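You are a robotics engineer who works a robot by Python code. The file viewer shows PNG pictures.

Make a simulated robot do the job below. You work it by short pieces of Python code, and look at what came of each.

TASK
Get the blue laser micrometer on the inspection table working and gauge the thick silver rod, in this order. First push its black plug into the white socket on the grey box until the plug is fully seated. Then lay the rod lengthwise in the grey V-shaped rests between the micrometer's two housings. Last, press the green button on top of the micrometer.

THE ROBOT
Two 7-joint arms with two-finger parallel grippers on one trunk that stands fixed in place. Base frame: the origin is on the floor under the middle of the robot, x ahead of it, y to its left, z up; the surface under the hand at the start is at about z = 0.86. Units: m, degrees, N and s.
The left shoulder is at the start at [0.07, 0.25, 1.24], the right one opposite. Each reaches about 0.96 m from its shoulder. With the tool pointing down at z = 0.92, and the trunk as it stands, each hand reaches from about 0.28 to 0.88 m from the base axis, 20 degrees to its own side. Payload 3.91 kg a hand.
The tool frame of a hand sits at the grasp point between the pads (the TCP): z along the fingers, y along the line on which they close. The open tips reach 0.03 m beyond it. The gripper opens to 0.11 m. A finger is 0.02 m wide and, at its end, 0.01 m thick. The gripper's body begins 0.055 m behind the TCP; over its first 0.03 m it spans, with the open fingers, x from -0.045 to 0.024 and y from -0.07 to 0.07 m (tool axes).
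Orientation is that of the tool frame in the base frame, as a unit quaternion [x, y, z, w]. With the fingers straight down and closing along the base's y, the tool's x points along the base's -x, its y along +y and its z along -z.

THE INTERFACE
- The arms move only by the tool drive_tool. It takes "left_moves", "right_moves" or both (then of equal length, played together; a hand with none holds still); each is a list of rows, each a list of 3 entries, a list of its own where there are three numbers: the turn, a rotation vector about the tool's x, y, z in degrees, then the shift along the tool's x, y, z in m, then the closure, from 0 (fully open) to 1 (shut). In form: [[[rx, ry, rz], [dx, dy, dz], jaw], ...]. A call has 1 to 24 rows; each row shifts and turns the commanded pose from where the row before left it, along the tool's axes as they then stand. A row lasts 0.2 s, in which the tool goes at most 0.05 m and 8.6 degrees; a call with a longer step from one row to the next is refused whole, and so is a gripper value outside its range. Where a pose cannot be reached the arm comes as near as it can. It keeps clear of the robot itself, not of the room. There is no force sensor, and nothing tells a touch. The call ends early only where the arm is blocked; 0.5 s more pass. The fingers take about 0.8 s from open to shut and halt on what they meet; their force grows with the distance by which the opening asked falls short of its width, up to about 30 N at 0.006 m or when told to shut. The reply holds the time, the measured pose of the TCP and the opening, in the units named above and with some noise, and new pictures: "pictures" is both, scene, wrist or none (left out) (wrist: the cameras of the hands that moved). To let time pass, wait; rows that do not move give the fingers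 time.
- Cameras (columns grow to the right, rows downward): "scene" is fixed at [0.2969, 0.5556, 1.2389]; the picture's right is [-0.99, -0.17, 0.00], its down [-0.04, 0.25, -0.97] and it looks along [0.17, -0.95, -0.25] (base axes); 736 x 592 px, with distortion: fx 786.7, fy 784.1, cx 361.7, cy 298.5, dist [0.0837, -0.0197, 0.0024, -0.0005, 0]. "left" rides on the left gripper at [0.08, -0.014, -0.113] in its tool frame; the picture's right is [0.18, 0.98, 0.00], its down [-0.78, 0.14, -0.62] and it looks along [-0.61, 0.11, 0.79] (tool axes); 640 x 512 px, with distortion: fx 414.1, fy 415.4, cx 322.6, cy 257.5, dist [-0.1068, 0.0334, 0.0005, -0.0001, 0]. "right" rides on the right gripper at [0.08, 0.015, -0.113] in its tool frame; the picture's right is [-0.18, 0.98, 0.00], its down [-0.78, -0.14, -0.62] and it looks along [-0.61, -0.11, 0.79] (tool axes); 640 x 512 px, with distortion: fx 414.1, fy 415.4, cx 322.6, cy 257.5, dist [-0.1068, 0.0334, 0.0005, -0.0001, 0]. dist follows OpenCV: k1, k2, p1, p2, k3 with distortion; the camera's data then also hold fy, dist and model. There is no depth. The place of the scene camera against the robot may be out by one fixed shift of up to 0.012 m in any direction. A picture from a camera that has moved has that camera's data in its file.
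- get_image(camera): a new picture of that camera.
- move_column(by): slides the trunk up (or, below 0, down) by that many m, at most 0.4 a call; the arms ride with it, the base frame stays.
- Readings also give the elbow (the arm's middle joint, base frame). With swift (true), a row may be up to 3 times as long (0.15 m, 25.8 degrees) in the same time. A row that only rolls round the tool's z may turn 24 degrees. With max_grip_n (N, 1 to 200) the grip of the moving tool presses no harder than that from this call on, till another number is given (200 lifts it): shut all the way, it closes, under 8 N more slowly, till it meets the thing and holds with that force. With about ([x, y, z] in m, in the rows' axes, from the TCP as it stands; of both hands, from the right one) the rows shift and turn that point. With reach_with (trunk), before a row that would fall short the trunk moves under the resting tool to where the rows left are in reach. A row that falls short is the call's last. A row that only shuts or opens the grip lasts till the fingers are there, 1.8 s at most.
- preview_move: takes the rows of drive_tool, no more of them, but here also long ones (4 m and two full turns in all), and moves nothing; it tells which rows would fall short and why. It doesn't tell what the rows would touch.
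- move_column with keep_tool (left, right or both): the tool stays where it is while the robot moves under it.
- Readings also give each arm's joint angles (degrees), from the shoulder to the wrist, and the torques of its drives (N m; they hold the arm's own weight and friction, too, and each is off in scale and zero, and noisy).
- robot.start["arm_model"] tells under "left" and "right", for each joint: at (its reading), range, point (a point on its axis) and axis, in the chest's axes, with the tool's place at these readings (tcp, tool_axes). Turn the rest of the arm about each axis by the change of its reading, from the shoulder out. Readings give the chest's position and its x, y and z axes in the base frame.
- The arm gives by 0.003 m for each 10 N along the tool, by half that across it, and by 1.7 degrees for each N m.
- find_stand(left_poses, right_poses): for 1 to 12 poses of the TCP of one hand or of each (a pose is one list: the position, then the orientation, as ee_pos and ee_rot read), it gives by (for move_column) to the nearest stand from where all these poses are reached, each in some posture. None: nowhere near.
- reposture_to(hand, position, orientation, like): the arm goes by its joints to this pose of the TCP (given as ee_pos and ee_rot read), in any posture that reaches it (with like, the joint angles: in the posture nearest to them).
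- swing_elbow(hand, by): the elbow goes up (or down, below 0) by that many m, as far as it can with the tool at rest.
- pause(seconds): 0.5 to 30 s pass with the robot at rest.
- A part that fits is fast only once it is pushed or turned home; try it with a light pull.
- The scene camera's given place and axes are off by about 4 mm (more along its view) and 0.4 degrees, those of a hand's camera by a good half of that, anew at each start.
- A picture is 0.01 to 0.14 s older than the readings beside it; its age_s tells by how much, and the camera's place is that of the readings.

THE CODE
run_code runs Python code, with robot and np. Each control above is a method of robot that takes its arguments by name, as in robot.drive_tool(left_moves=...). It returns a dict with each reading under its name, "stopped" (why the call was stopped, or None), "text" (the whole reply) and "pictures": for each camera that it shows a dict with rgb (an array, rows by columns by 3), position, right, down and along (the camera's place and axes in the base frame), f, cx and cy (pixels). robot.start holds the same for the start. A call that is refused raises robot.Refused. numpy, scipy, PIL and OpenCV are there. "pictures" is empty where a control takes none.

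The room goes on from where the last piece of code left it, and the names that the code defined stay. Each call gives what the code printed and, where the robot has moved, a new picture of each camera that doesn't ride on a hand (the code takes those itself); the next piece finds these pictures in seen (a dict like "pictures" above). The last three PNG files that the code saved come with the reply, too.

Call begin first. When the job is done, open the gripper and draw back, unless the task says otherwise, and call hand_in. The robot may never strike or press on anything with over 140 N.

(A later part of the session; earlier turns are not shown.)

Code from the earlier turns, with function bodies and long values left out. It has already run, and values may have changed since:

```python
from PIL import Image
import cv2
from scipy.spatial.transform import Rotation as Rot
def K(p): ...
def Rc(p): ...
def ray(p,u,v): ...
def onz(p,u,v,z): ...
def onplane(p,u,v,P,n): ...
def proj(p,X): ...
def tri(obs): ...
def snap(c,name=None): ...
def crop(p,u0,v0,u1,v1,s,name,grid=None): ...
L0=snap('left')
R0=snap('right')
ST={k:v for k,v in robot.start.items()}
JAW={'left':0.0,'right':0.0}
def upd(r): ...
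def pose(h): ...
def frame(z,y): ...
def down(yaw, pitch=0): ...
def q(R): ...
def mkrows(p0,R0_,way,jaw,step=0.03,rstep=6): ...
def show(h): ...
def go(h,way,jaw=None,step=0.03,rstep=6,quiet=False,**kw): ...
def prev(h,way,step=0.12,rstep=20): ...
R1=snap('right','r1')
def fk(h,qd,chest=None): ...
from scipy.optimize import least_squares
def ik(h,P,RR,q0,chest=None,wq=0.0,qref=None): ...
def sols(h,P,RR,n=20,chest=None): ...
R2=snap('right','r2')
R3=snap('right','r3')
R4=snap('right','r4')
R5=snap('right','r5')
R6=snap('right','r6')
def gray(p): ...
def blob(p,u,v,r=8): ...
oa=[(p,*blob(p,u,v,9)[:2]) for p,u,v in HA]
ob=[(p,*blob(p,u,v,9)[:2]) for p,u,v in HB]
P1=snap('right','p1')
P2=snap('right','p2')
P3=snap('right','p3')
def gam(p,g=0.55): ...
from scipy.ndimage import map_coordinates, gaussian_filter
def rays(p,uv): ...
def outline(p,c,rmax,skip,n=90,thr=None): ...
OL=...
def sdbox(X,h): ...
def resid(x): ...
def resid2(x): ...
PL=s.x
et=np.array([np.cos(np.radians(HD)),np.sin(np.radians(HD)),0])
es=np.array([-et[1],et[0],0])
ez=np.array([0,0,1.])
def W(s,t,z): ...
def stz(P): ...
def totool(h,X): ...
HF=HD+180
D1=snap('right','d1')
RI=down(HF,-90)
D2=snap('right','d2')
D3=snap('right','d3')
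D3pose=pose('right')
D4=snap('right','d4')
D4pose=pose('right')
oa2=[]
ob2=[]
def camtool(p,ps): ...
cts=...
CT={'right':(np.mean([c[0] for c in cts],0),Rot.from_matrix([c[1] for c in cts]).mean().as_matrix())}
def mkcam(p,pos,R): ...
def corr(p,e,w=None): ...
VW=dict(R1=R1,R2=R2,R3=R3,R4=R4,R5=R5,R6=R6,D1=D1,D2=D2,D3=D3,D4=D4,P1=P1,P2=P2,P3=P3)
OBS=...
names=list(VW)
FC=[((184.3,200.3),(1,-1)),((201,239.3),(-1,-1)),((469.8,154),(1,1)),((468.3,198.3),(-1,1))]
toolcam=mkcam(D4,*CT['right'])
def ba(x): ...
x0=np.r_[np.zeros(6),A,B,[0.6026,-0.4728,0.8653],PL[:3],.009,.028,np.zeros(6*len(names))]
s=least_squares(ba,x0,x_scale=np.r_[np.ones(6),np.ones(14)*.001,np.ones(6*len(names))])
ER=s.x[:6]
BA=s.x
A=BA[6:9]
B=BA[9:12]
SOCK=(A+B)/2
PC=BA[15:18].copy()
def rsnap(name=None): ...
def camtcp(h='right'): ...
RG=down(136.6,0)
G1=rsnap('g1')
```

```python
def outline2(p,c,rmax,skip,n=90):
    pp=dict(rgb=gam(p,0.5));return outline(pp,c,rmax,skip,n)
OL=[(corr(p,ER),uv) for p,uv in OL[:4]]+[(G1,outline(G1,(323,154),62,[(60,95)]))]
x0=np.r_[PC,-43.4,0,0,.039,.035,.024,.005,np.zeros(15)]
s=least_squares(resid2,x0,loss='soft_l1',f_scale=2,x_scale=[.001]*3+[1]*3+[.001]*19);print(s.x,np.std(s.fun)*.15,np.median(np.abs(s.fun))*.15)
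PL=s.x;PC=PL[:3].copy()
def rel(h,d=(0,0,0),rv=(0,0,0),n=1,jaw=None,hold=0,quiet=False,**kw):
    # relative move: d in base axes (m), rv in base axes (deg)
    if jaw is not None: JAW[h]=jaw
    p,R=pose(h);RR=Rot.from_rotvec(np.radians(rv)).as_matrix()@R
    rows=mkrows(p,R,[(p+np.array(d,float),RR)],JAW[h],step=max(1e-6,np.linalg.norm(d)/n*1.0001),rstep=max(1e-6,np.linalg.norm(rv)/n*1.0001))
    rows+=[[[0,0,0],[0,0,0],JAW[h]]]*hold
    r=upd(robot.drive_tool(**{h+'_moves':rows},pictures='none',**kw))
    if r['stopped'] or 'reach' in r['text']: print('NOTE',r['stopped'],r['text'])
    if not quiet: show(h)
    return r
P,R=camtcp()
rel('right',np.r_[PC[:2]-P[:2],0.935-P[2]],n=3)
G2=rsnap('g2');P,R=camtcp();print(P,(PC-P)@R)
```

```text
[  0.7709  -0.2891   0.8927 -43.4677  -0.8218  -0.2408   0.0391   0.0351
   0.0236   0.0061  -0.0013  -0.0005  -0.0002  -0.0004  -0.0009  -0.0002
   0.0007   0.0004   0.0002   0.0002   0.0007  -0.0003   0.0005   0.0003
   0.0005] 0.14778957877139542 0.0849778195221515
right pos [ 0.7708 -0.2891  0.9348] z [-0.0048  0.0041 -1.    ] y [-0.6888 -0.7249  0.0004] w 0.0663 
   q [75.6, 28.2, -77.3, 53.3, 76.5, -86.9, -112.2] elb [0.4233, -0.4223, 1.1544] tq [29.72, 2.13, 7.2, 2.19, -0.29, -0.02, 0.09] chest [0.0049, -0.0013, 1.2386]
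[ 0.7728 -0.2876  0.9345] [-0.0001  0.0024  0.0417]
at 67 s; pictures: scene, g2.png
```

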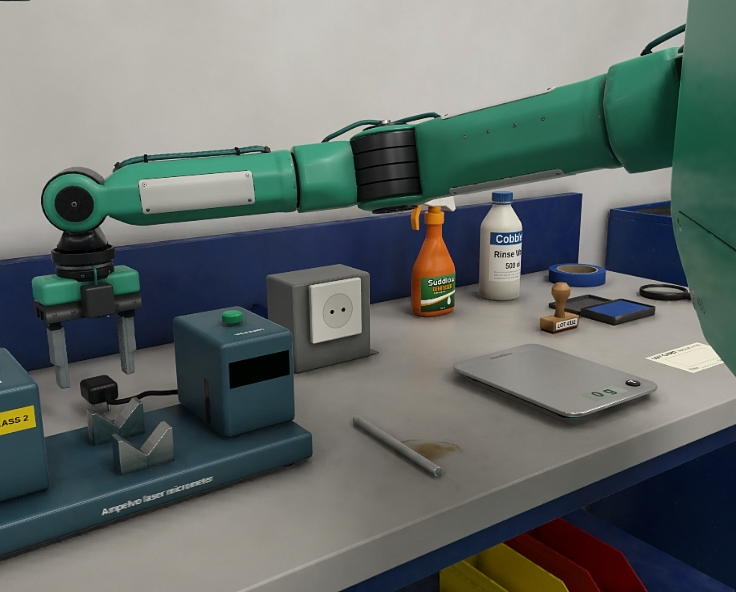

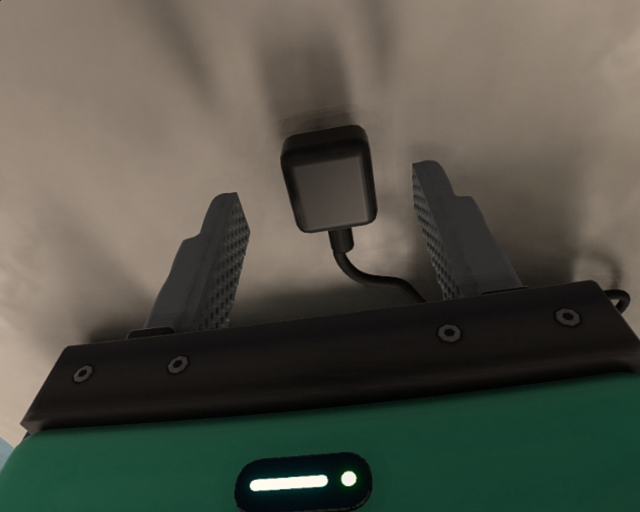

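```python
TC=corr(mkcam(D4,*CT['right']),ER)
def intool(p): d=dict(TC);d['rgb']=p['rgb'];return d
SZ=PL[6:9].copy();RAD=PL[9]
def fitbox(p,uv,c0,R0_,sig=(5,5,5,3,3,3)):
    o,d=rays(p,uv);h=SZ/2-RAD
    def f(x):
        c=c0+x[:3]/1000;R=Rot.from_rotvec(np.radians(x[3:])).as_matrix()@R0_
        ts=(d@(c-o))[:,None]+np.linspace(-.03,.03,241)[None]
        X=(o+d[:,None,:]*ts[...,None]-c)@R
        return np.r_[(sdbox(X,h).min(1)-RAD)*1000/0.2,x/np.array(sig)]
    s=least_squares(f,np.zeros(6),loss='soft_l1',f_scale=1.5,diff_step=None)
    return c0+s.x[:3]/1000,s.x[3:],np.median(np.abs(s.fun[:-6]))*.2
uv=outline(G2,(328,178),70,[(60,95)])
print(fitbox(intool(G2),uv,np.array([0,0,0.042]),np.eye(3)))
```

```text
(array([0.0002, 0.0024, 0.0426]), array([-0.1481,  1.1148, -0.0947]), np.float64(0.061580176657652363))
at 67 s; pictures: none, as the robot has not moved
```

```python
p,R=pose('right')
rel('right',R@np.array([0,0.0024,0.0211]),n=4,jaw=0.5,hold=1)
G3=rsnap('g3')
uv=outline(G3,(331,203),78,[(55,100)])
print(fitbox(intool(G3),uv,np.array([0,0,0.0215]),np.eye(3)))
```

```text
right pos [ 0.7692 -0.2904  0.9125] z [-0.0048  0.0041 -1.    ] y [-0.6888 -0.7249  0.0004] w 0.0552 
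   q [74.0, 27.9, -77.3, 52.3, 75.9, -85.3, -112.9] elb [0.4218, -0.42, 1.1415] tq [29.56, 1.37, 7.14, 1.75, -0.12, -0.03, -0.03] chest [0.0048, -0.0013, 1.2386]
(array([-0.0002, -0.0009,  0.0213]), array([ 0.4677,  1.6467, -0.0055]), np.float64(0.06440249093583178))
at 69 s; pictures: scene, g3.png
```

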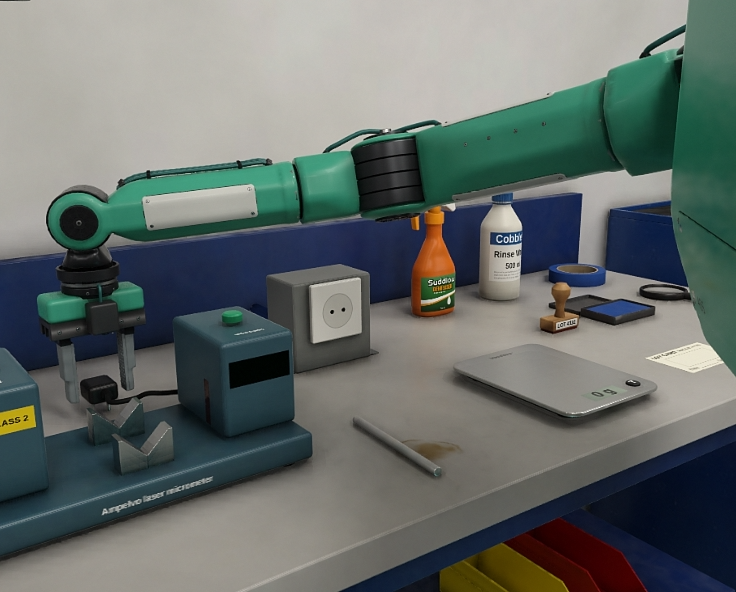

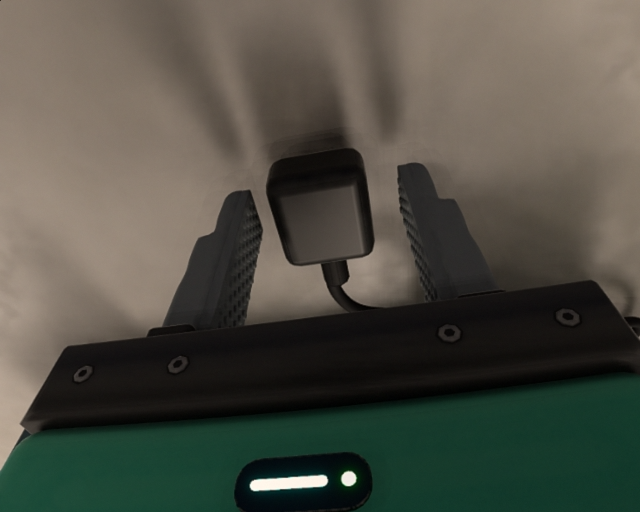

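```python
rows=[[[0,0,0],[0,-0.0004,0],0.55]]+[[[0,0,0],[0,0,0],j] for j in (0.6,0.64,0.68,0.72,0.8,1.0,1.0)]
r=upd(robot.drive_tool(right_moves=rows,pictures='none'));JAW['right']=1.0;show('right')
G4=rsnap('g4')
rel('right',[0,0,0.04],n=5)
G5=rsnap('g5')
```

```text
right pos [ 0.7704 -0.2905  0.9142] z [-0.0004  0.0045 -1.    ] y [-0.6921 -0.7218 -0.003 ] w 0.0352 
   q [73.9, 28.0, -77.2, 52.6, 75.8, -85.1, -112.7] elb [0.4193, -0.4231, 1.1429] tq [29.11, 2.19, 7.41, 2.13, 0.01, -0.04, 0.16] chest [0.0048, -0.0013, 1.2386]
right pos [ 0.7697 -0.2897  0.9525] z [-0.0004  0.0045 -1.    ] y [-0.6907 -0.7231 -0.003 ] w 0.0352 
   q [76.9, 29.1, -77.7, 54.9, 77.5, -87.8, -111.6] elb [0.4213, -0.4277, 1.1664] tq [30.23, 1.52, 8.34, 0.83, 0.0, 0.12, 0.11] chest [0.0056, -0.0011, 1.2395]
at 73 s; pictures: scene, g4.png, g5.png
```

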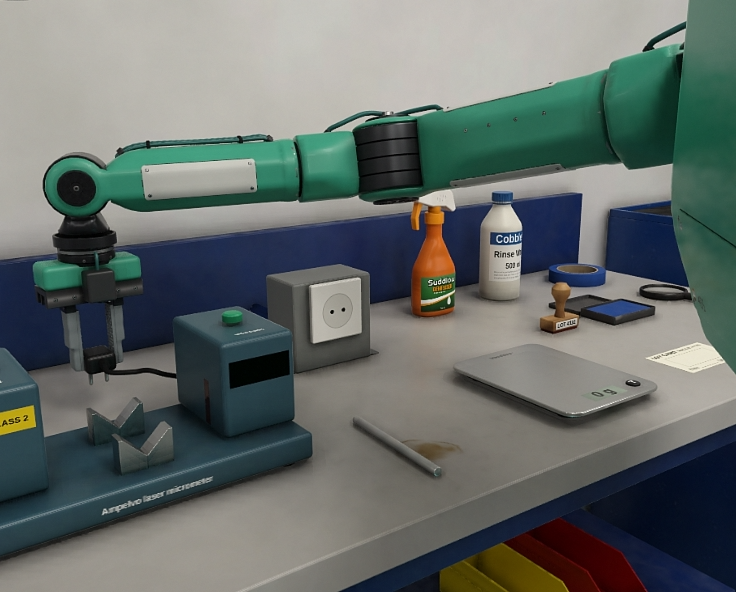

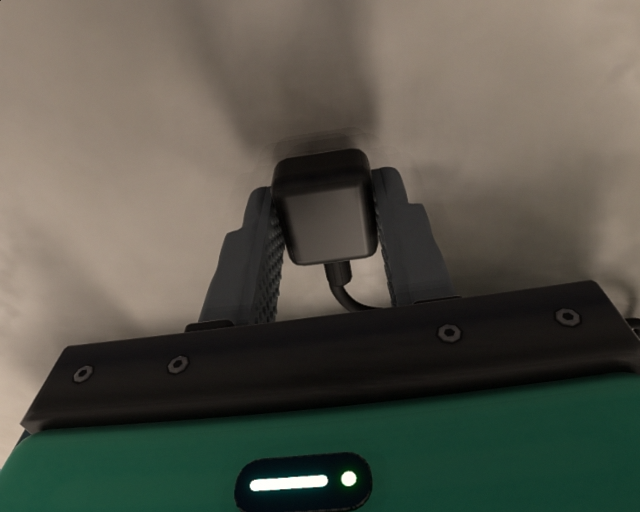

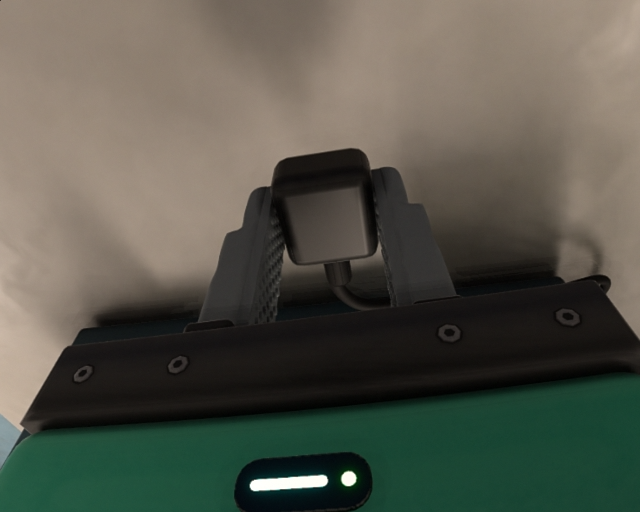

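```python
go('right',[(W(0.33,0.745,0.98),down(HF,0)),(W(0.2,0.715,0.985),down(HF,0)),(W(0.11,0.66,0.985),down(HF,0))],step=0.015,rstep=3)
G6=rsnap('g6')
```

```text
right pos [ 0.5441 -0.3918  0.9868] z [-0.0018  0.0008 -1.    ] y [-0.7075 -0.7068  0.0008] w 0.0352 
   q [69.0, 66.0, -73.2, 106.2, 81.1, -89.9, -96.0] elb [0.2373, -0.6084, 1.1808] tq [18.37, 6.27, 9.69, 0.87, -0.15, -0.22, -0.09] chest [0.005, -0.001, 1.2421]
   err [ 0.001  -0.001   0.0018] [0.044  0.1058 0.1718]
at 77 s; pictures: scene, g6.png
```

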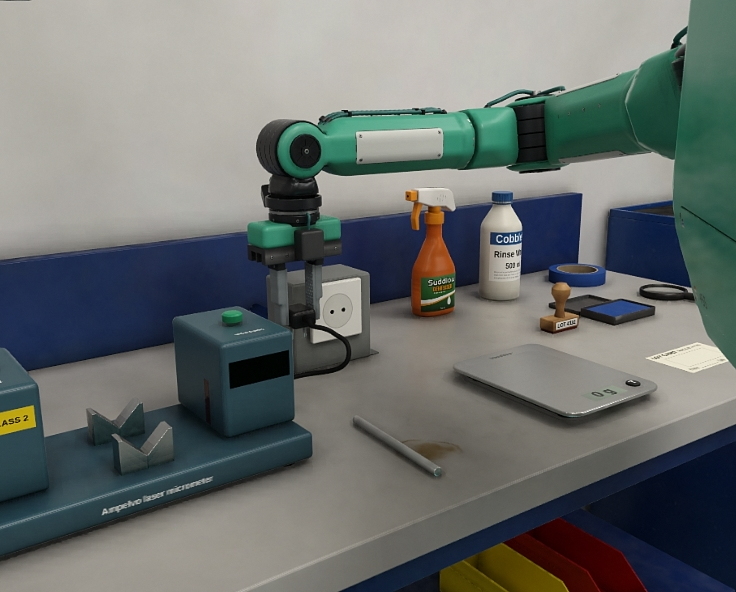

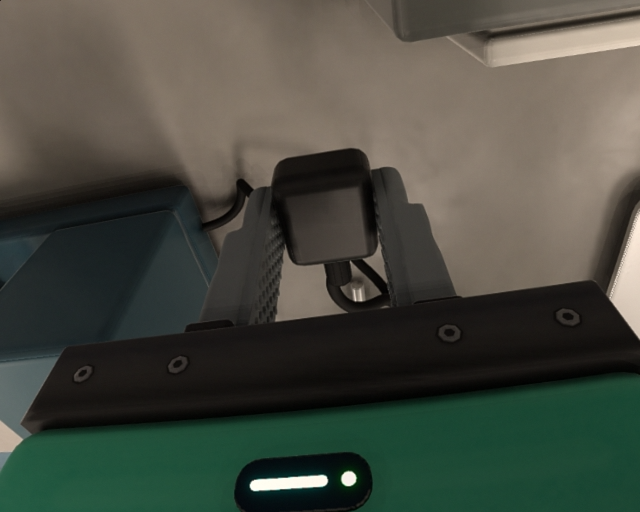

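```python
go('right',[(W(0.04,0.64,0.99),down(HF,-15)),(W(0.02,0.635,0.985),down(HF,-50)),(W(0.0185,0.635,0.975),down(HF,-70))],step=0.015,rstep=4)
e=ST['right_elbow'][2]
r=upd(robot.swing_elbow(hand='right',by=float(1.08-e)));show('right')
go('right',[(W(0.0185,0.63,0.96),RI),(W(0.0185,0.63,0.9444),RI)],step=0.01,rstep=3)
G7=rsnap('g7')
```

```text
right pos [ 0.4612 -0.4375  0.976 ] z [ 0.6644 -0.6652 -0.3406] y [-0.7065 -0.7077  0.0039] w 0.0351 
   q [55.6, 72.9, -93.0, 135.0, -7.3, -104.4, -65.6] elb [0.1828, -0.6267, 1.1608] tq [10.85, 8.91, 7.22, 3.17, -1.11, -0.93, -0.01] chest [0.0035, -0.0019, 1.2388]
   err [0.0006 0.     0.001 ] [-0.2176  0.0964  0.2462]
right pos [ 0.4609 -0.4376  0.9761] z [ 0.6653 -0.664  -0.3412] y [-0.7058 -0.7084  0.0024] w 0.0351 
   q [13.4, 67.1, -45.4, 134.9, -16.1, -100.9, -81.8] elb [0.1234, -0.6137, 1.0798] tq [9.55, 14.32, 6.77, 4.15, -1.26, -0.47, -0.05] chest [0.0037, -0.0007, 1.2417]
right pos [ 0.4559 -0.4347  0.9441] z [ 0.6985 -0.7156  0.0045] y [-0.7156 -0.6985 -0.0003] w 0.0351 
   q [10.5, 61.4, -54.7, 125.2, -45.8, -103.2, -77.0] elb [0.1175, -0.5924, 1.0422] tq [8.31, 13.15, 6.11, 5.41, -0.81, -0.24, -0.04] chest [0.0035, -0.0006, 1.2417]
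   err [-0.0011 -0.0007 -0.0003] [-0.1683 -0.1933 -0.4948]
at 85 s; pictures: scene, g7.png
```

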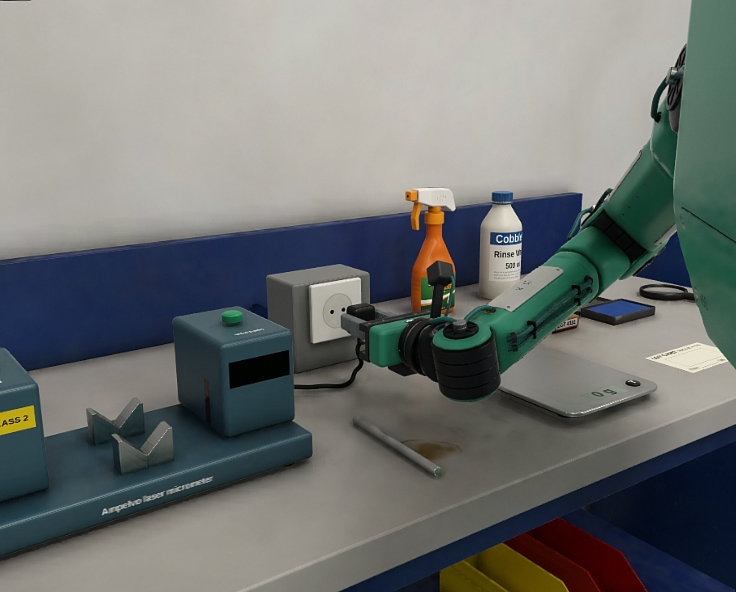

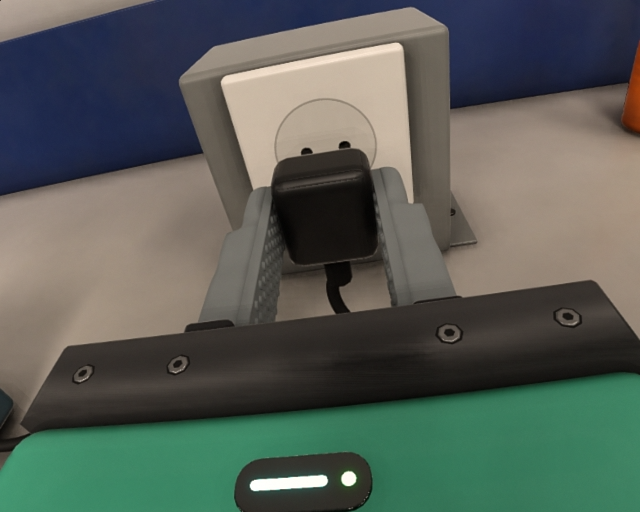

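```python
ctl=camtool(L0,(np.array(robot.start['left_ee_pos']),Rot.from_quat(robot.start['left_ee_rot']).as_matrix()))
print(ctl)
CT['left']=(np.array([0.0798,-0.0145,-0.113]),ctl[1])
def lookat(h,C,T,uv=(320,130),xhint=(0,0,-1)):
    tc=mkcam(L0,*CT[h]);_,dt=ray(tc,*uv);dw=np.array(T)-np.array(C);dw/=np.linalg.norm(dw)
    def fr(a,b): b=np.array(b,float);b=b-a*(a@b);b/=np.linalg.norm(b);return np.array([a,b,np.cross(a,b)]).T
    R=fr(dw,xhint)@fr(dt,[1,0,0]).T
    return np.array(C)-R@CT[h][0],R
PLk,RLk=lookat('left',W(0.29,0.60,1.11),W(0.02,0.70,0.945))
print(PLk,stz(PLk),RLk)
s_=sols('left',PLk,RLk,10)
show('left')
prev('left',[(PLk+[0.03,0.08,0.12],RLk),(PLk,RLk)])
```

```text
(array([ 0.0788, -0.0147, -0.112 ]), array([[ 0.1776, -0.7762, -0.6049],
       [ 0.9841,  0.1407,  0.1084],
       [ 0.001 , -0.6145,  0.7889]]))
[ 0.5792 -0.3463  1.0737] [0.167  0.6538 1.0737] [[ 0.3233  0.8896 -0.3227]
 [ 0.6973 -0.4545 -0.5542]
 [-0.6397 -0.0458 -0.7673]]
left pos [0.5985 0.1228 1.3298] z [-0.002  0.002 -1.   ] y [-0.002  1.     0.002] w 0.1102 
   q [119.2, 27.2, -91.5, 82.1, 114.5, -105.0, 57.9] elb [0.3919, 0.4158, 1.4172] tq [22.26, -0.85, 5.75, -2.74, -0.04, -0.26, -0.22] chest [0.0035, -0.0006, 1.2417]
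left hand would fall short: row 9 (row 9: joint 2 at its end (1 is at the shoulder); short by 0.014 m and 0.0 degrees; no clear posture reaches the last pose from here; it does with the tool turned by [-5.0, -10.0, 10.0] degrees about the base axes; with reach_with the robot looks for a place from which the rows are in reach)
at 85 s; pictures: scene
```

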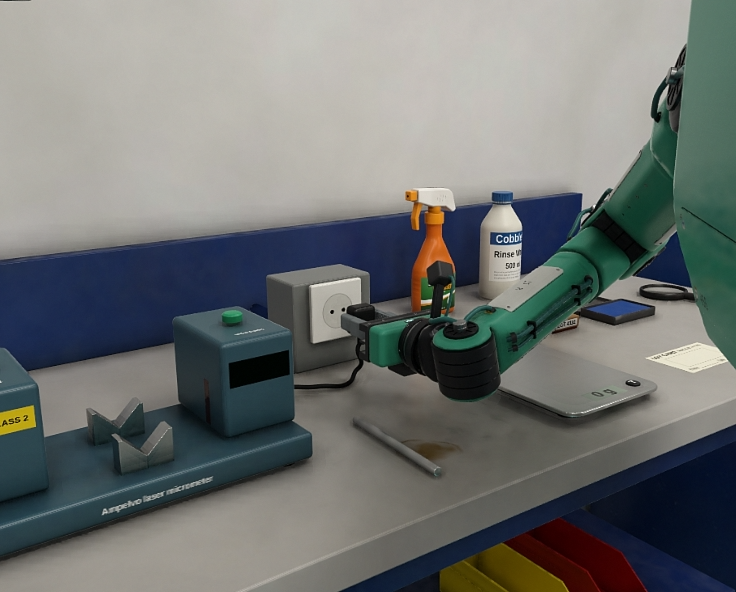

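```python
for C in [(0.31,0.575,1.11),(0.33,0.57,1.11),(0.30,0.55,1.11)]:
    PLk,RLk=lookat('left',W(*C),W(0.02,0.70,0.945),uv=(320,150))
    print(C,stz(PLk));prev('left',[(PLk+[0.02,0.08,0.12],RLk),(PLk,RLk)])
```

```text
(0.31, 0.575, 1.11) [0.1897 0.6341 1.0728]
every row is in reach
(0.33, 0.57, 1.11) [0.2083 0.6283 1.0762]
every row is in reach
(0.3, 0.55, 1.11) [0.1851 0.6192 1.0731]
every row is in reach
at 85 s; pictures: scene
```

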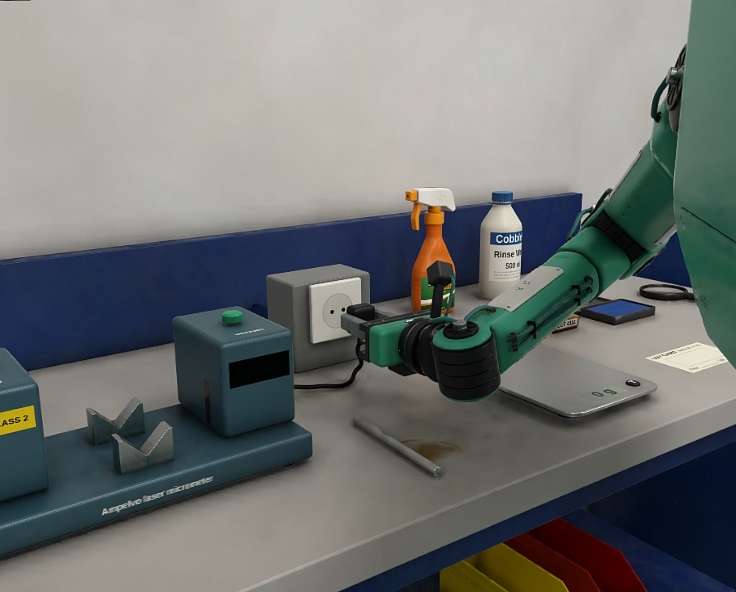

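```python
PLk,RLk=lookat('left',W(0.31,0.575,1.11),W(0.02,0.70,0.945),uv=(320,150))
go('left',[(PLk+[0.02,0.08,0.12],RLk),(PLk,RLk)],step=0.025,rstep=5)
L1=snap('left','l1');show('right')
crop(gam(L1,0.7),250,80,410,220,7,'a',10)
```

```text
left pos [ 0.5826 -0.3158  1.0736] z [-0.2959 -0.5654 -0.7699] y [ 0.9116 -0.4079 -0.0508] w 0.1102 
   q [82.0, -17.8, -77.3, 45.4, 107.4, -73.3, -55.2] elb [0.442, 0.1096, 1.1944] tq [25.07, -1.29, 3.79, 3.83, 0.39, 0.22, 0.04] chest [0.0043, -0.0026, 1.2436]
   err [0.0012 0.0005 0.0008] [-0.1201 -0.0948  0.2875]
right pos [ 0.4561 -0.4342  0.9439] z [ 0.6989 -0.7152 -0.0005] y [-0.7152 -0.6989 -0.0013] w 0.0351 
   q [10.4, 61.1, -54.7, 125.1, -46.0, -103.2, -77.2] elb [0.118, -0.5928, 1.0407] tq [9.17, 12.66, 6.32, 5.61, -1.05, -0.49, -0.02] chest [0.0043, -0.0026, 1.2436]
at 93 s; pictures: scene, l1.png, a.png
```

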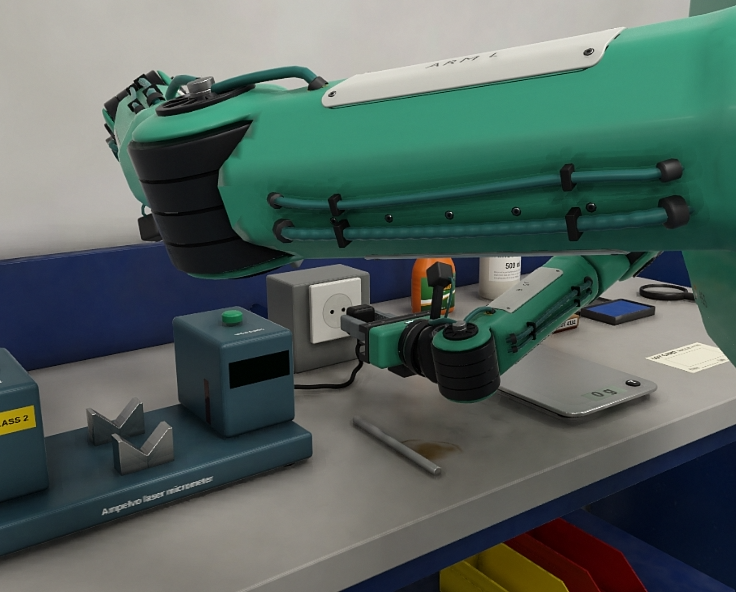

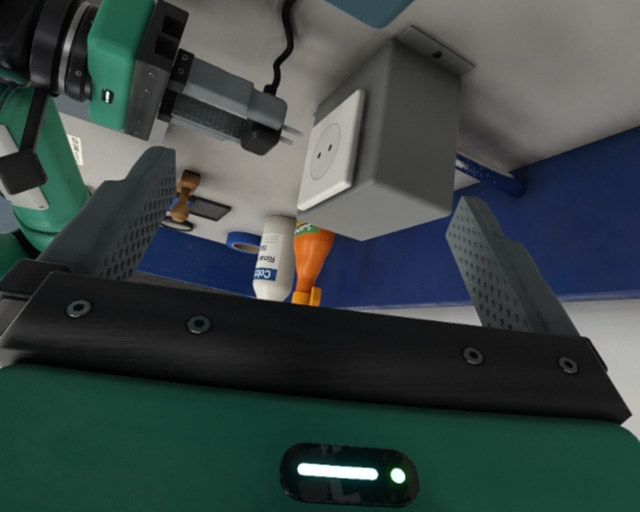

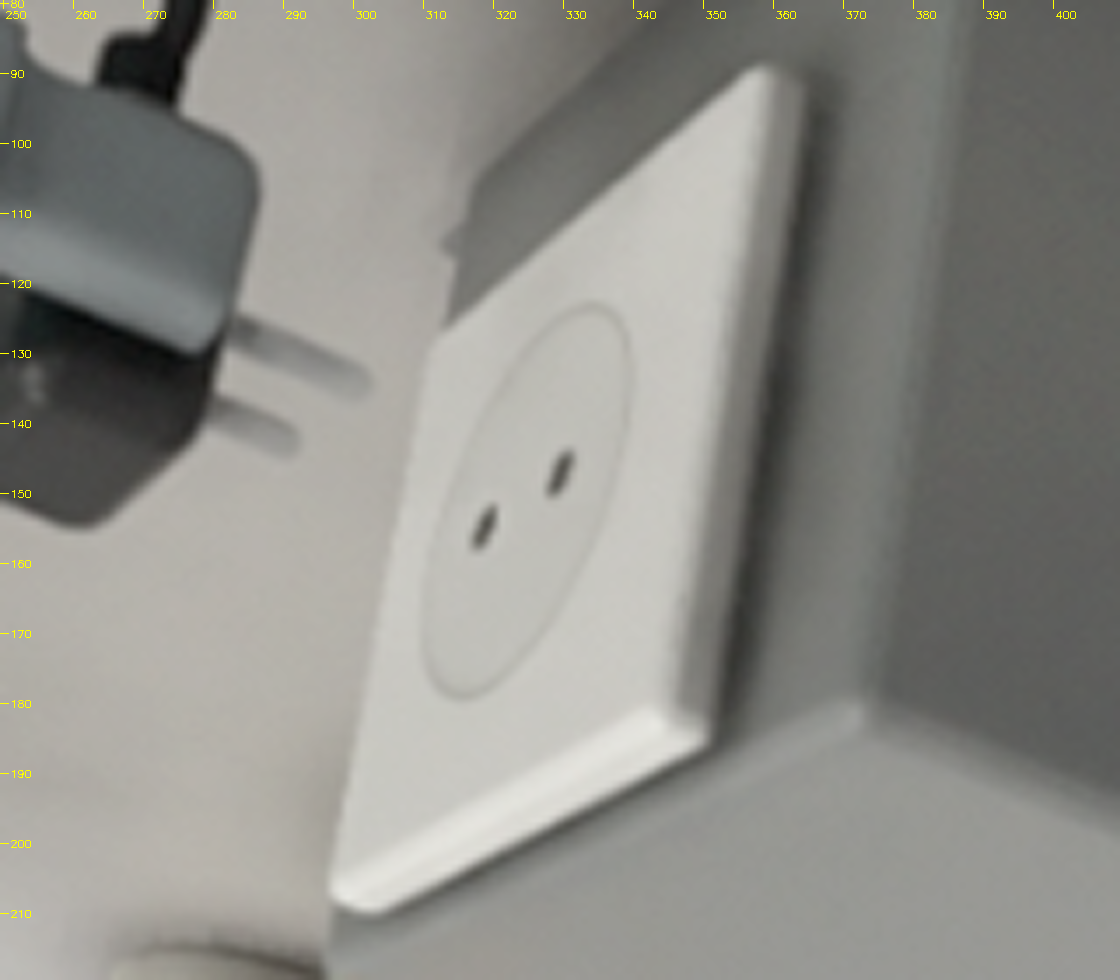

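```python
WB={n:corr(VW[n],ER,BA[20+6*i:26+6*i]) for i,n in enumerate(names)}
def hp(p):
    g=np.log(gray(p)+10);return gaussian_filter(g,0.9)-gaussian_filter(g,3.0)
gs,gz=np.meshgrid(np.arange(-0.043,0.0431,0.0005),np.arange(-0.043,0.0431,0.0005))
GP=SOCK+gs.reshape(-1,1)*es+gz.reshape(-1,1)*ez
occ=np.zeros((512,640),np.uint8)
cv2.fillPoly(occ,[np.array([(262,148),(372,138),(380,160),(410,160),(440,200),(475,300),(640,270),(640,512),(0,512),(0,330),(185,320),(215,225),(243,178),(262,176)])],1)
occ=cv2.dilate(occ,np.ones((7,7),np.uint8))
def locate(p,ref='D3',mask=occ):
    pr=WB[ref];uv=proj(pr,GP);T=map_coordinates(hp(pr),[uv[:,1],uv[:,0]],order=1);H=hp(p)
    w=np.zeros(6)
    for blur in (3,1.2,0):
        Hh=gaussian_filter(H,blur) if blur else H
        Tt=map_coordinates(gaussian_filter(hp(pr),blur),[uv[:,1],uv[:,0]],order=1) if blur else T
        u0=proj(corr(p,np.zeros(6),w),GP);ok=mask[np.clip(u0[:,1].astype(int),0,511),np.clip(u0[:,0].astype(int),0,639)]==0
        def f(x):
            u=proj(corr(p,np.zeros(6),x),GP[ok]);return np.r_[(map_coordinates(Hh,[u[:,1],u[:,0]],order=1)-Tt[ok])/(Tt[ok].std()*2),x/[2,2,2,.15,.15,.15]]
        def jac(x):
            return np.array([(f(x+d)-f(x-d))/(2*np.abs(d).sum()) for d in np.diag([.1,.1,.1,.03,.03,.03])]).T
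        w=least_squares(f,w,jac=jac,loss='soft_l1').x
    c=corr(p,np.zeros(6),w);R=Rc(c)@Rc(TC).T;P=c['position']-R@TC['position']
    return P,R,w
for n in ('D2','D4'):
    P,R,w=locate(WB[n],'D3');print('check',n,w)
G8=rsnap('g8')
for ref in ('D3','D4','D2'):
    P,R,w=locate(G8,ref);print(ref,'tcp',stz(P),'w',w,'sock in tool',(SOCK-P)@R,np.degrees(Rot.from_matrix(R.T@RI).as_rotvec()))
uv5=outline(G5,(325,203),78,[(55,100),(0,30),(150,205),(325,360),(120,150)],n=180)
print(fitbox(intool(G5),uv5,np.array([0,0,0.0215]),np.eye(3),sig=(5,.3,5,.3,3,.3)))
im=crop(gam(G5,.6),250,130,410,290,5,'a')
for u,v in uv5: cv2.circle(im,(int((u-250+.5)*5),int((v-130+.5)*5)),2,(255,0,0),-1)
Image.fromarray(np.hstack([im,crop(gam(G8,.6),250,130,410,290,5,'a')])).save('a.png')
```

```text
check D2 [-0.2056  0.3785 -0.4233  0.0005 -0.0388 -0.0463]
check D4 [-1.221   0.9573  0.0333 -0.0825 -0.1195  0.0144]
D3 tcp [0.0194 0.6305 0.9452] w [-0.1384 -0.79    0.6429  0.0774  0.0776 -0.0182] sock in tool [-0.0009  0.0003  0.0805] [ 0.4523 -0.0564 -0.0414]
D4 tcp [0.0195 0.6321 0.9453] w [ 1.494  -2.166   1.6363  0.3546  0.3943 -0.0305] sock in tool [-0.0005  0.0004  0.079 ] [ 0.4646  0.3633 -0.0104]
D2 tcp [0.0195 0.6308 0.9453] w [ 0.2637 -0.8429  0.9097  0.131   0.0968 -0.0953] sock in tool [-0.001   0.0003  0.0802] [ 0.5294 -0.0048 -0.0652]
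(array([-0.0002,  0.0007,  0.0208]), array([-0.1051,  2.4319,  0.9691]), np.float64(0.08332855159552763))
at 93 s; pictures: g8.png, a.png
```

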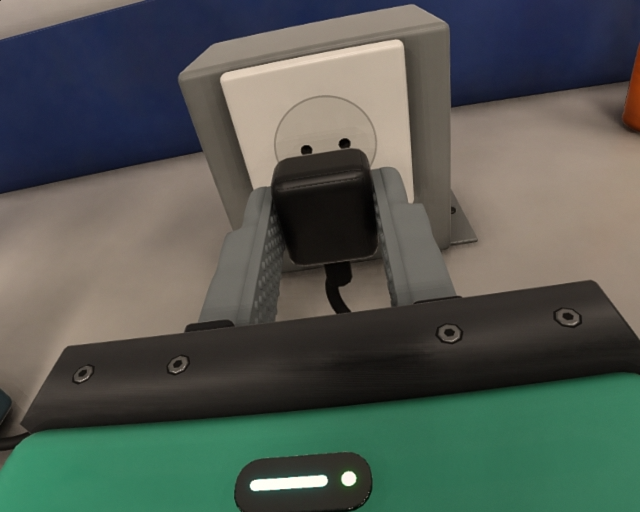

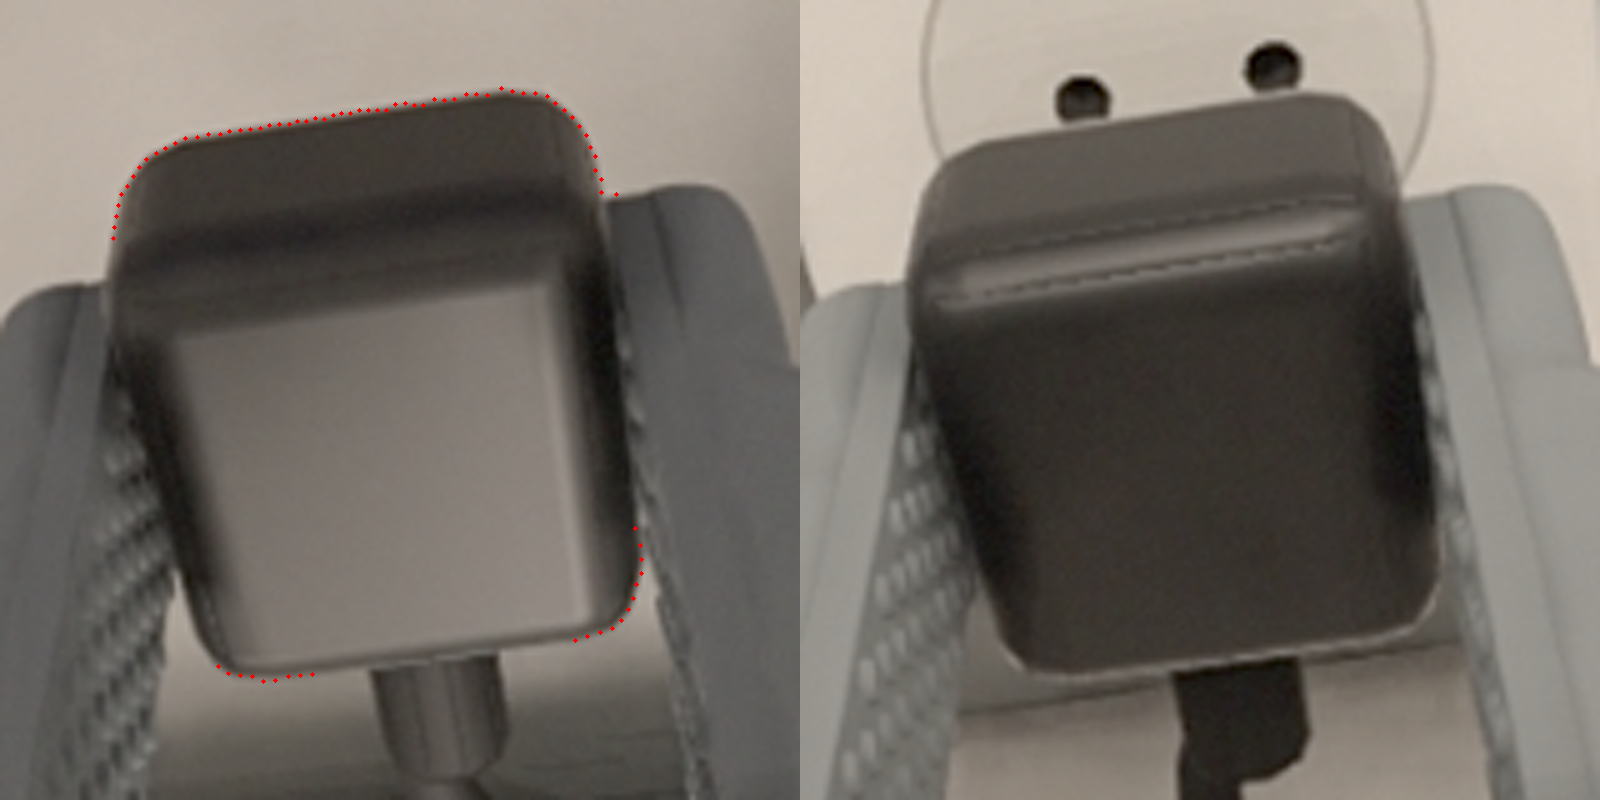

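```python
hb=blob(L1,329.5,147,5);ha=blob(L1,319,155,5);print(ha,hb,proj(L1,[A,B]))
def fixcam(p,obs,sig=[2,2,2,.2,.2,.2]):
    f=lambda w: np.r_[np.concatenate([(proj(corr(p,np.zeros(6),w),X)[0]-uv)/sg for X,uv,sg in obs]),w/np.array(sig)]
    w=least_squares(f,np.zeros(6)).x;return corr(p,np.zeros(6),w),w
LC,w=fixcam(L1,[(A,ha[:2],.2),(B,hb[:2],.2),(BA[12:15],blob(L1,437,55,5)[:2],.7)]);print(w)
P,R,w=locate(G8)
def pins(P,R,c=(-0.0002,0.0005,0.021),ry=1.3,rz=0.5):
    Rp=Rot.from_euler('yz',[ry,rz],degrees=True).as_matrix()
    return np.array([[P+R@(np.array(c)+Rp@[0,y,z]) for z in (0.0118,0.0308)] for y in (0.0095,-0.0095)])
def overlay(cam,pp,box=(270,110,340,170),s=14,name='a'):
    im=crop(gam(cam,0.9),*box,s,name,10)
    f=lambda uv:(int((uv[0]-box[0]+.5)*s),int((uv[1]-box[1]+.5)*s))
    for pin in pp:
        u=proj(cam,pin);cv2.line(im,f(u[0]),f(u[1]),(255,0,0),1)
    for u in proj(cam,[A,B]): cv2.circle(im,f(u),3,(0,255,0),-1)
    Image.fromarray(im).save(name+'.png')
pp=pins(P,R);print([stz(x) for x in pp.reshape(-1,3)]);overlay(LC,pp)
```

```text
(np.float64(318.83884191647456), np.float64(154.9090443248783), np.float64(3.8572794324580495)) (np.float64(329.599157845488), np.float64(147.19123925375752), np.float64(4.0519926922254035)) [[322.0134 155.5739]
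 [332.9817 147.9293]]
[ 1.9737 -0.7343  0.0745 -0.0101 -0.0244  0.1183]
[array([0.0091, 0.6632, 0.9452]), array([0.0089, 0.6822, 0.9456]), array([0.0281, 0.6634, 0.9454]), array([0.0279, 0.6824, 0.9458])]
at 93 s; pictures: a.png
```

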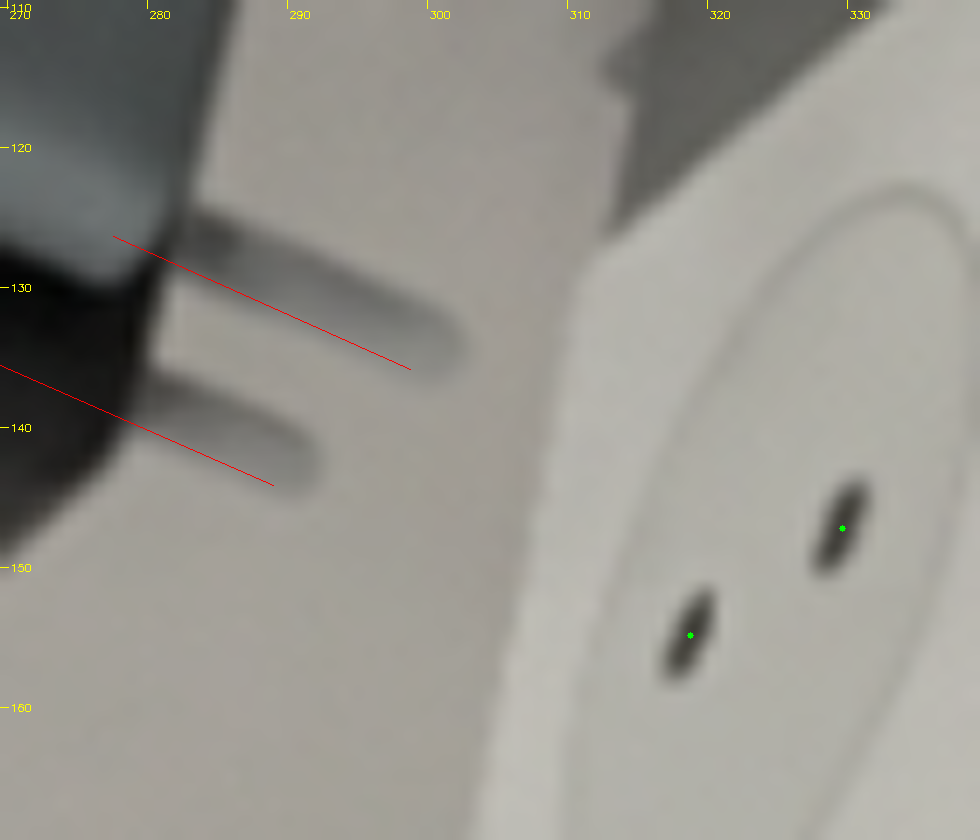

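```python
def trel(h,rv=(0,0,0),d=(0,0,0),n=1,hold=1,jaw=None,**kw):
    if jaw is not None: JAW[h]=jaw
    rows=[[[float(a)/n for a in rv],[float(a)/n for a in d],JAW[h]]]*n+[[[0,0,0],[0,0,0],JAW[h]]]*hold
    r=upd(robot.drive_tool(**{h+'_moves':rows},pictures='none',**kw))
    if r['stopped'] or 'reach' in r['text']: print('NOTE',r['stopped'],r['text'])
    return r
def look(name='a',box=(275,115,345,175)):
    global G,Lp,LC,P,R
    G=rsnap('g');Lp=snap('left')
    P,R,w=locate(G);print('tcp',stz(P),'read',stz(pose('right')[0]),'sock in tool',(SOCK-P)@R,'rot to nominal',np.degrees(Rot.from_matrix(R.T@RI).as_rotvec()),'tq',ST['right_joint torques'],'w',ST['right_width'])
    LC=mkcam(Lp,LC['position'],Rc(LC))
    overlay(LC,pins(P,R),box,name=name)
trel('right',(0.45,-1.2,0),(0.0013,0.0003,0),n=2)
rel('right',et*0.018,n=4,hold=2)
look()
print(blob(Lp,319,155,4),blob(Lp,329.5,147,4))
```

```text
right pos [ 0.4712 -0.4464  0.9455] z [ 0.7083 -0.7057 -0.0176] y [-0.7058 -0.7084 -0.0019] w 0.0351 
   q [11.1, 62.4, -53.4, 124.0, -43.1, -100.2, -76.2] elb [0.1183, -0.598, 1.0494] tq [10.04, 13.25, 6.99, 4.99, -1.07, -0.55, -0.04] chest [0.0044, -0.0028, 1.2436]
tcp [0.0201 0.6483 0.9456] read [0.0198 0.6488 0.9455] sock in tool [-0.0004  0.0019  0.0628] rot to nominal [-0.2342  0.7063 -0.136 ] tq [10.04, 13.25, 6.99, 4.99, -1.07, -0.55, -0.04] w 0.0351
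(np.float64(318.77811300054856), np.float64(154.74259462424578), np.float64(3.8117811690964034)) (np.float64(329.3474753890124), np.float64(147.29774531597334), np.float64(3.9482614864077394))
at 95 s; pictures: scene, g.png, a.png
```

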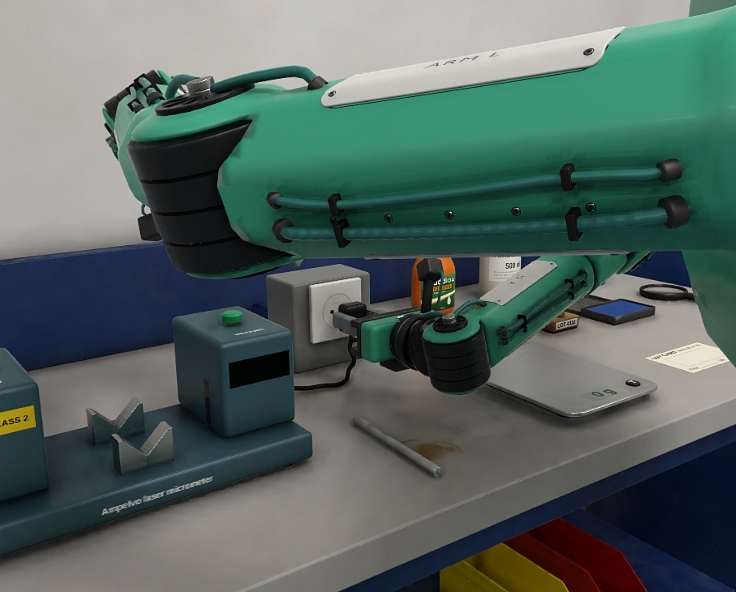

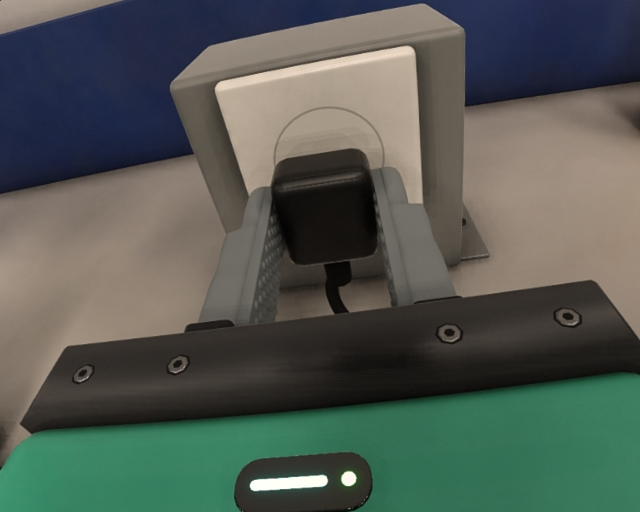

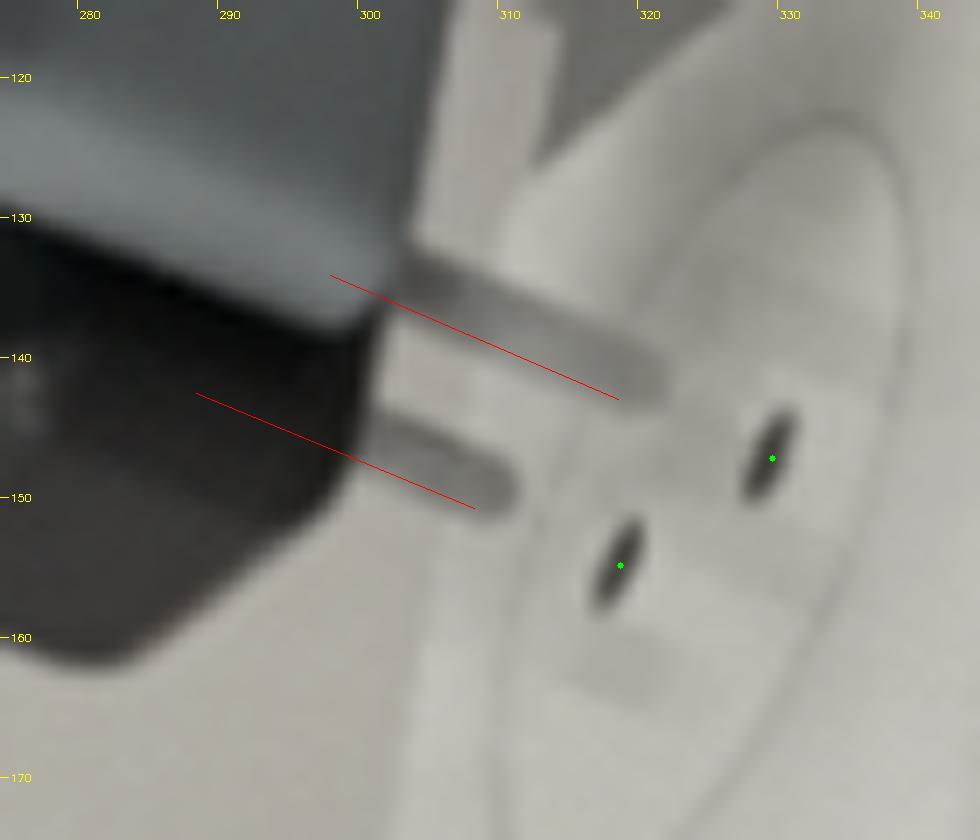

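```python
rel('right',-es*0.0013+ez*0.0009+et*0.005,n=3,hold=2,quiet=True)
look()
```

```text
tcp [0.0182 0.6532 0.9472] read [0.0176 0.6523 0.9469] sock in tool [-0.0021  0.      0.0578] rot to nominal [-0.2285  0.7398 -0.1922] tq [9.74, 14.38, 6.39, 4.98, -1.26, -0.67, -0.07] w 0.0351
at 96 s; pictures: scene, g.png, a.png
```

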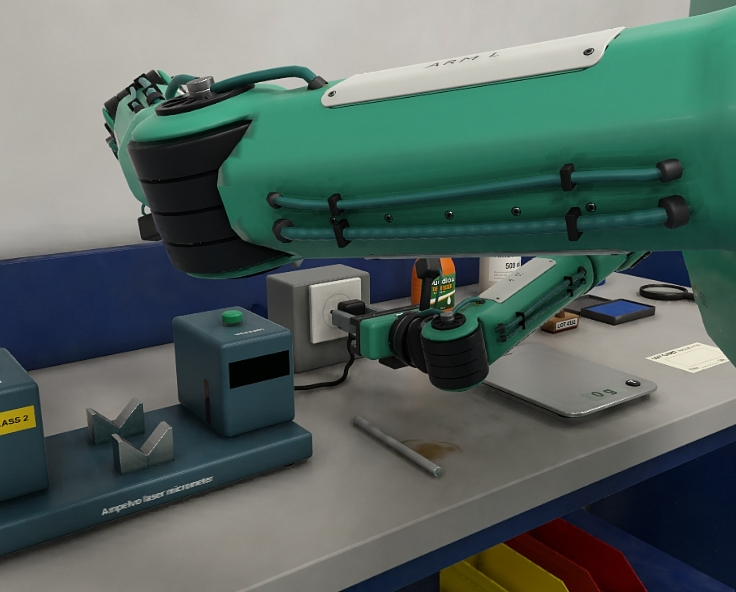

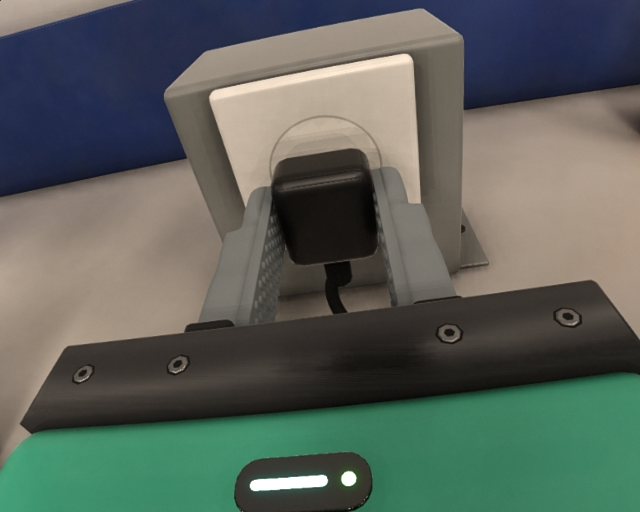

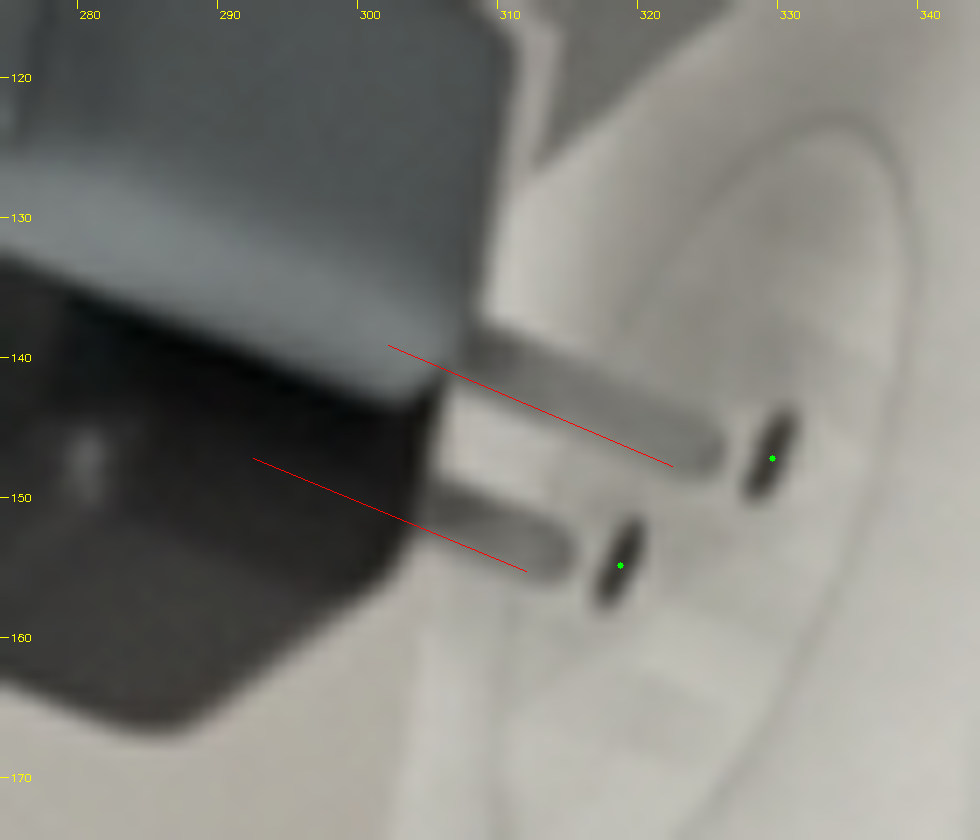

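```python
rel('right',es*0.0003-ez*0.0008+et*0.001,n=1,hold=2,quiet=True)
look('b')
rel('right',et*0.006,n=4,hold=2,quiet=True)
look()
```

```text
tcp [0.019  0.6545 0.9456] read [0.0173 0.6537 0.945 ] sock in tool [-0.0004  0.0007  0.0565] rot to nominal [-0.1768  0.8353 -0.1923] tq [9.33, 13.73, 6.3, 5.31, -1.09, -0.59, 0.02] w 0.0351
tcp [0.019  0.6601 0.946 ] read [0.018  0.6626 0.9452] sock in tool [-0.001   0.0006  0.051 ] rot to nominal [-0.1019  0.6955 -0.1635] tq [8.88, 13.47, 6.29, 4.5, -0.95, -0.16, -0.09] w 0.0351
at 98 s; pictures: scene, b.png, g.png, a.png
```

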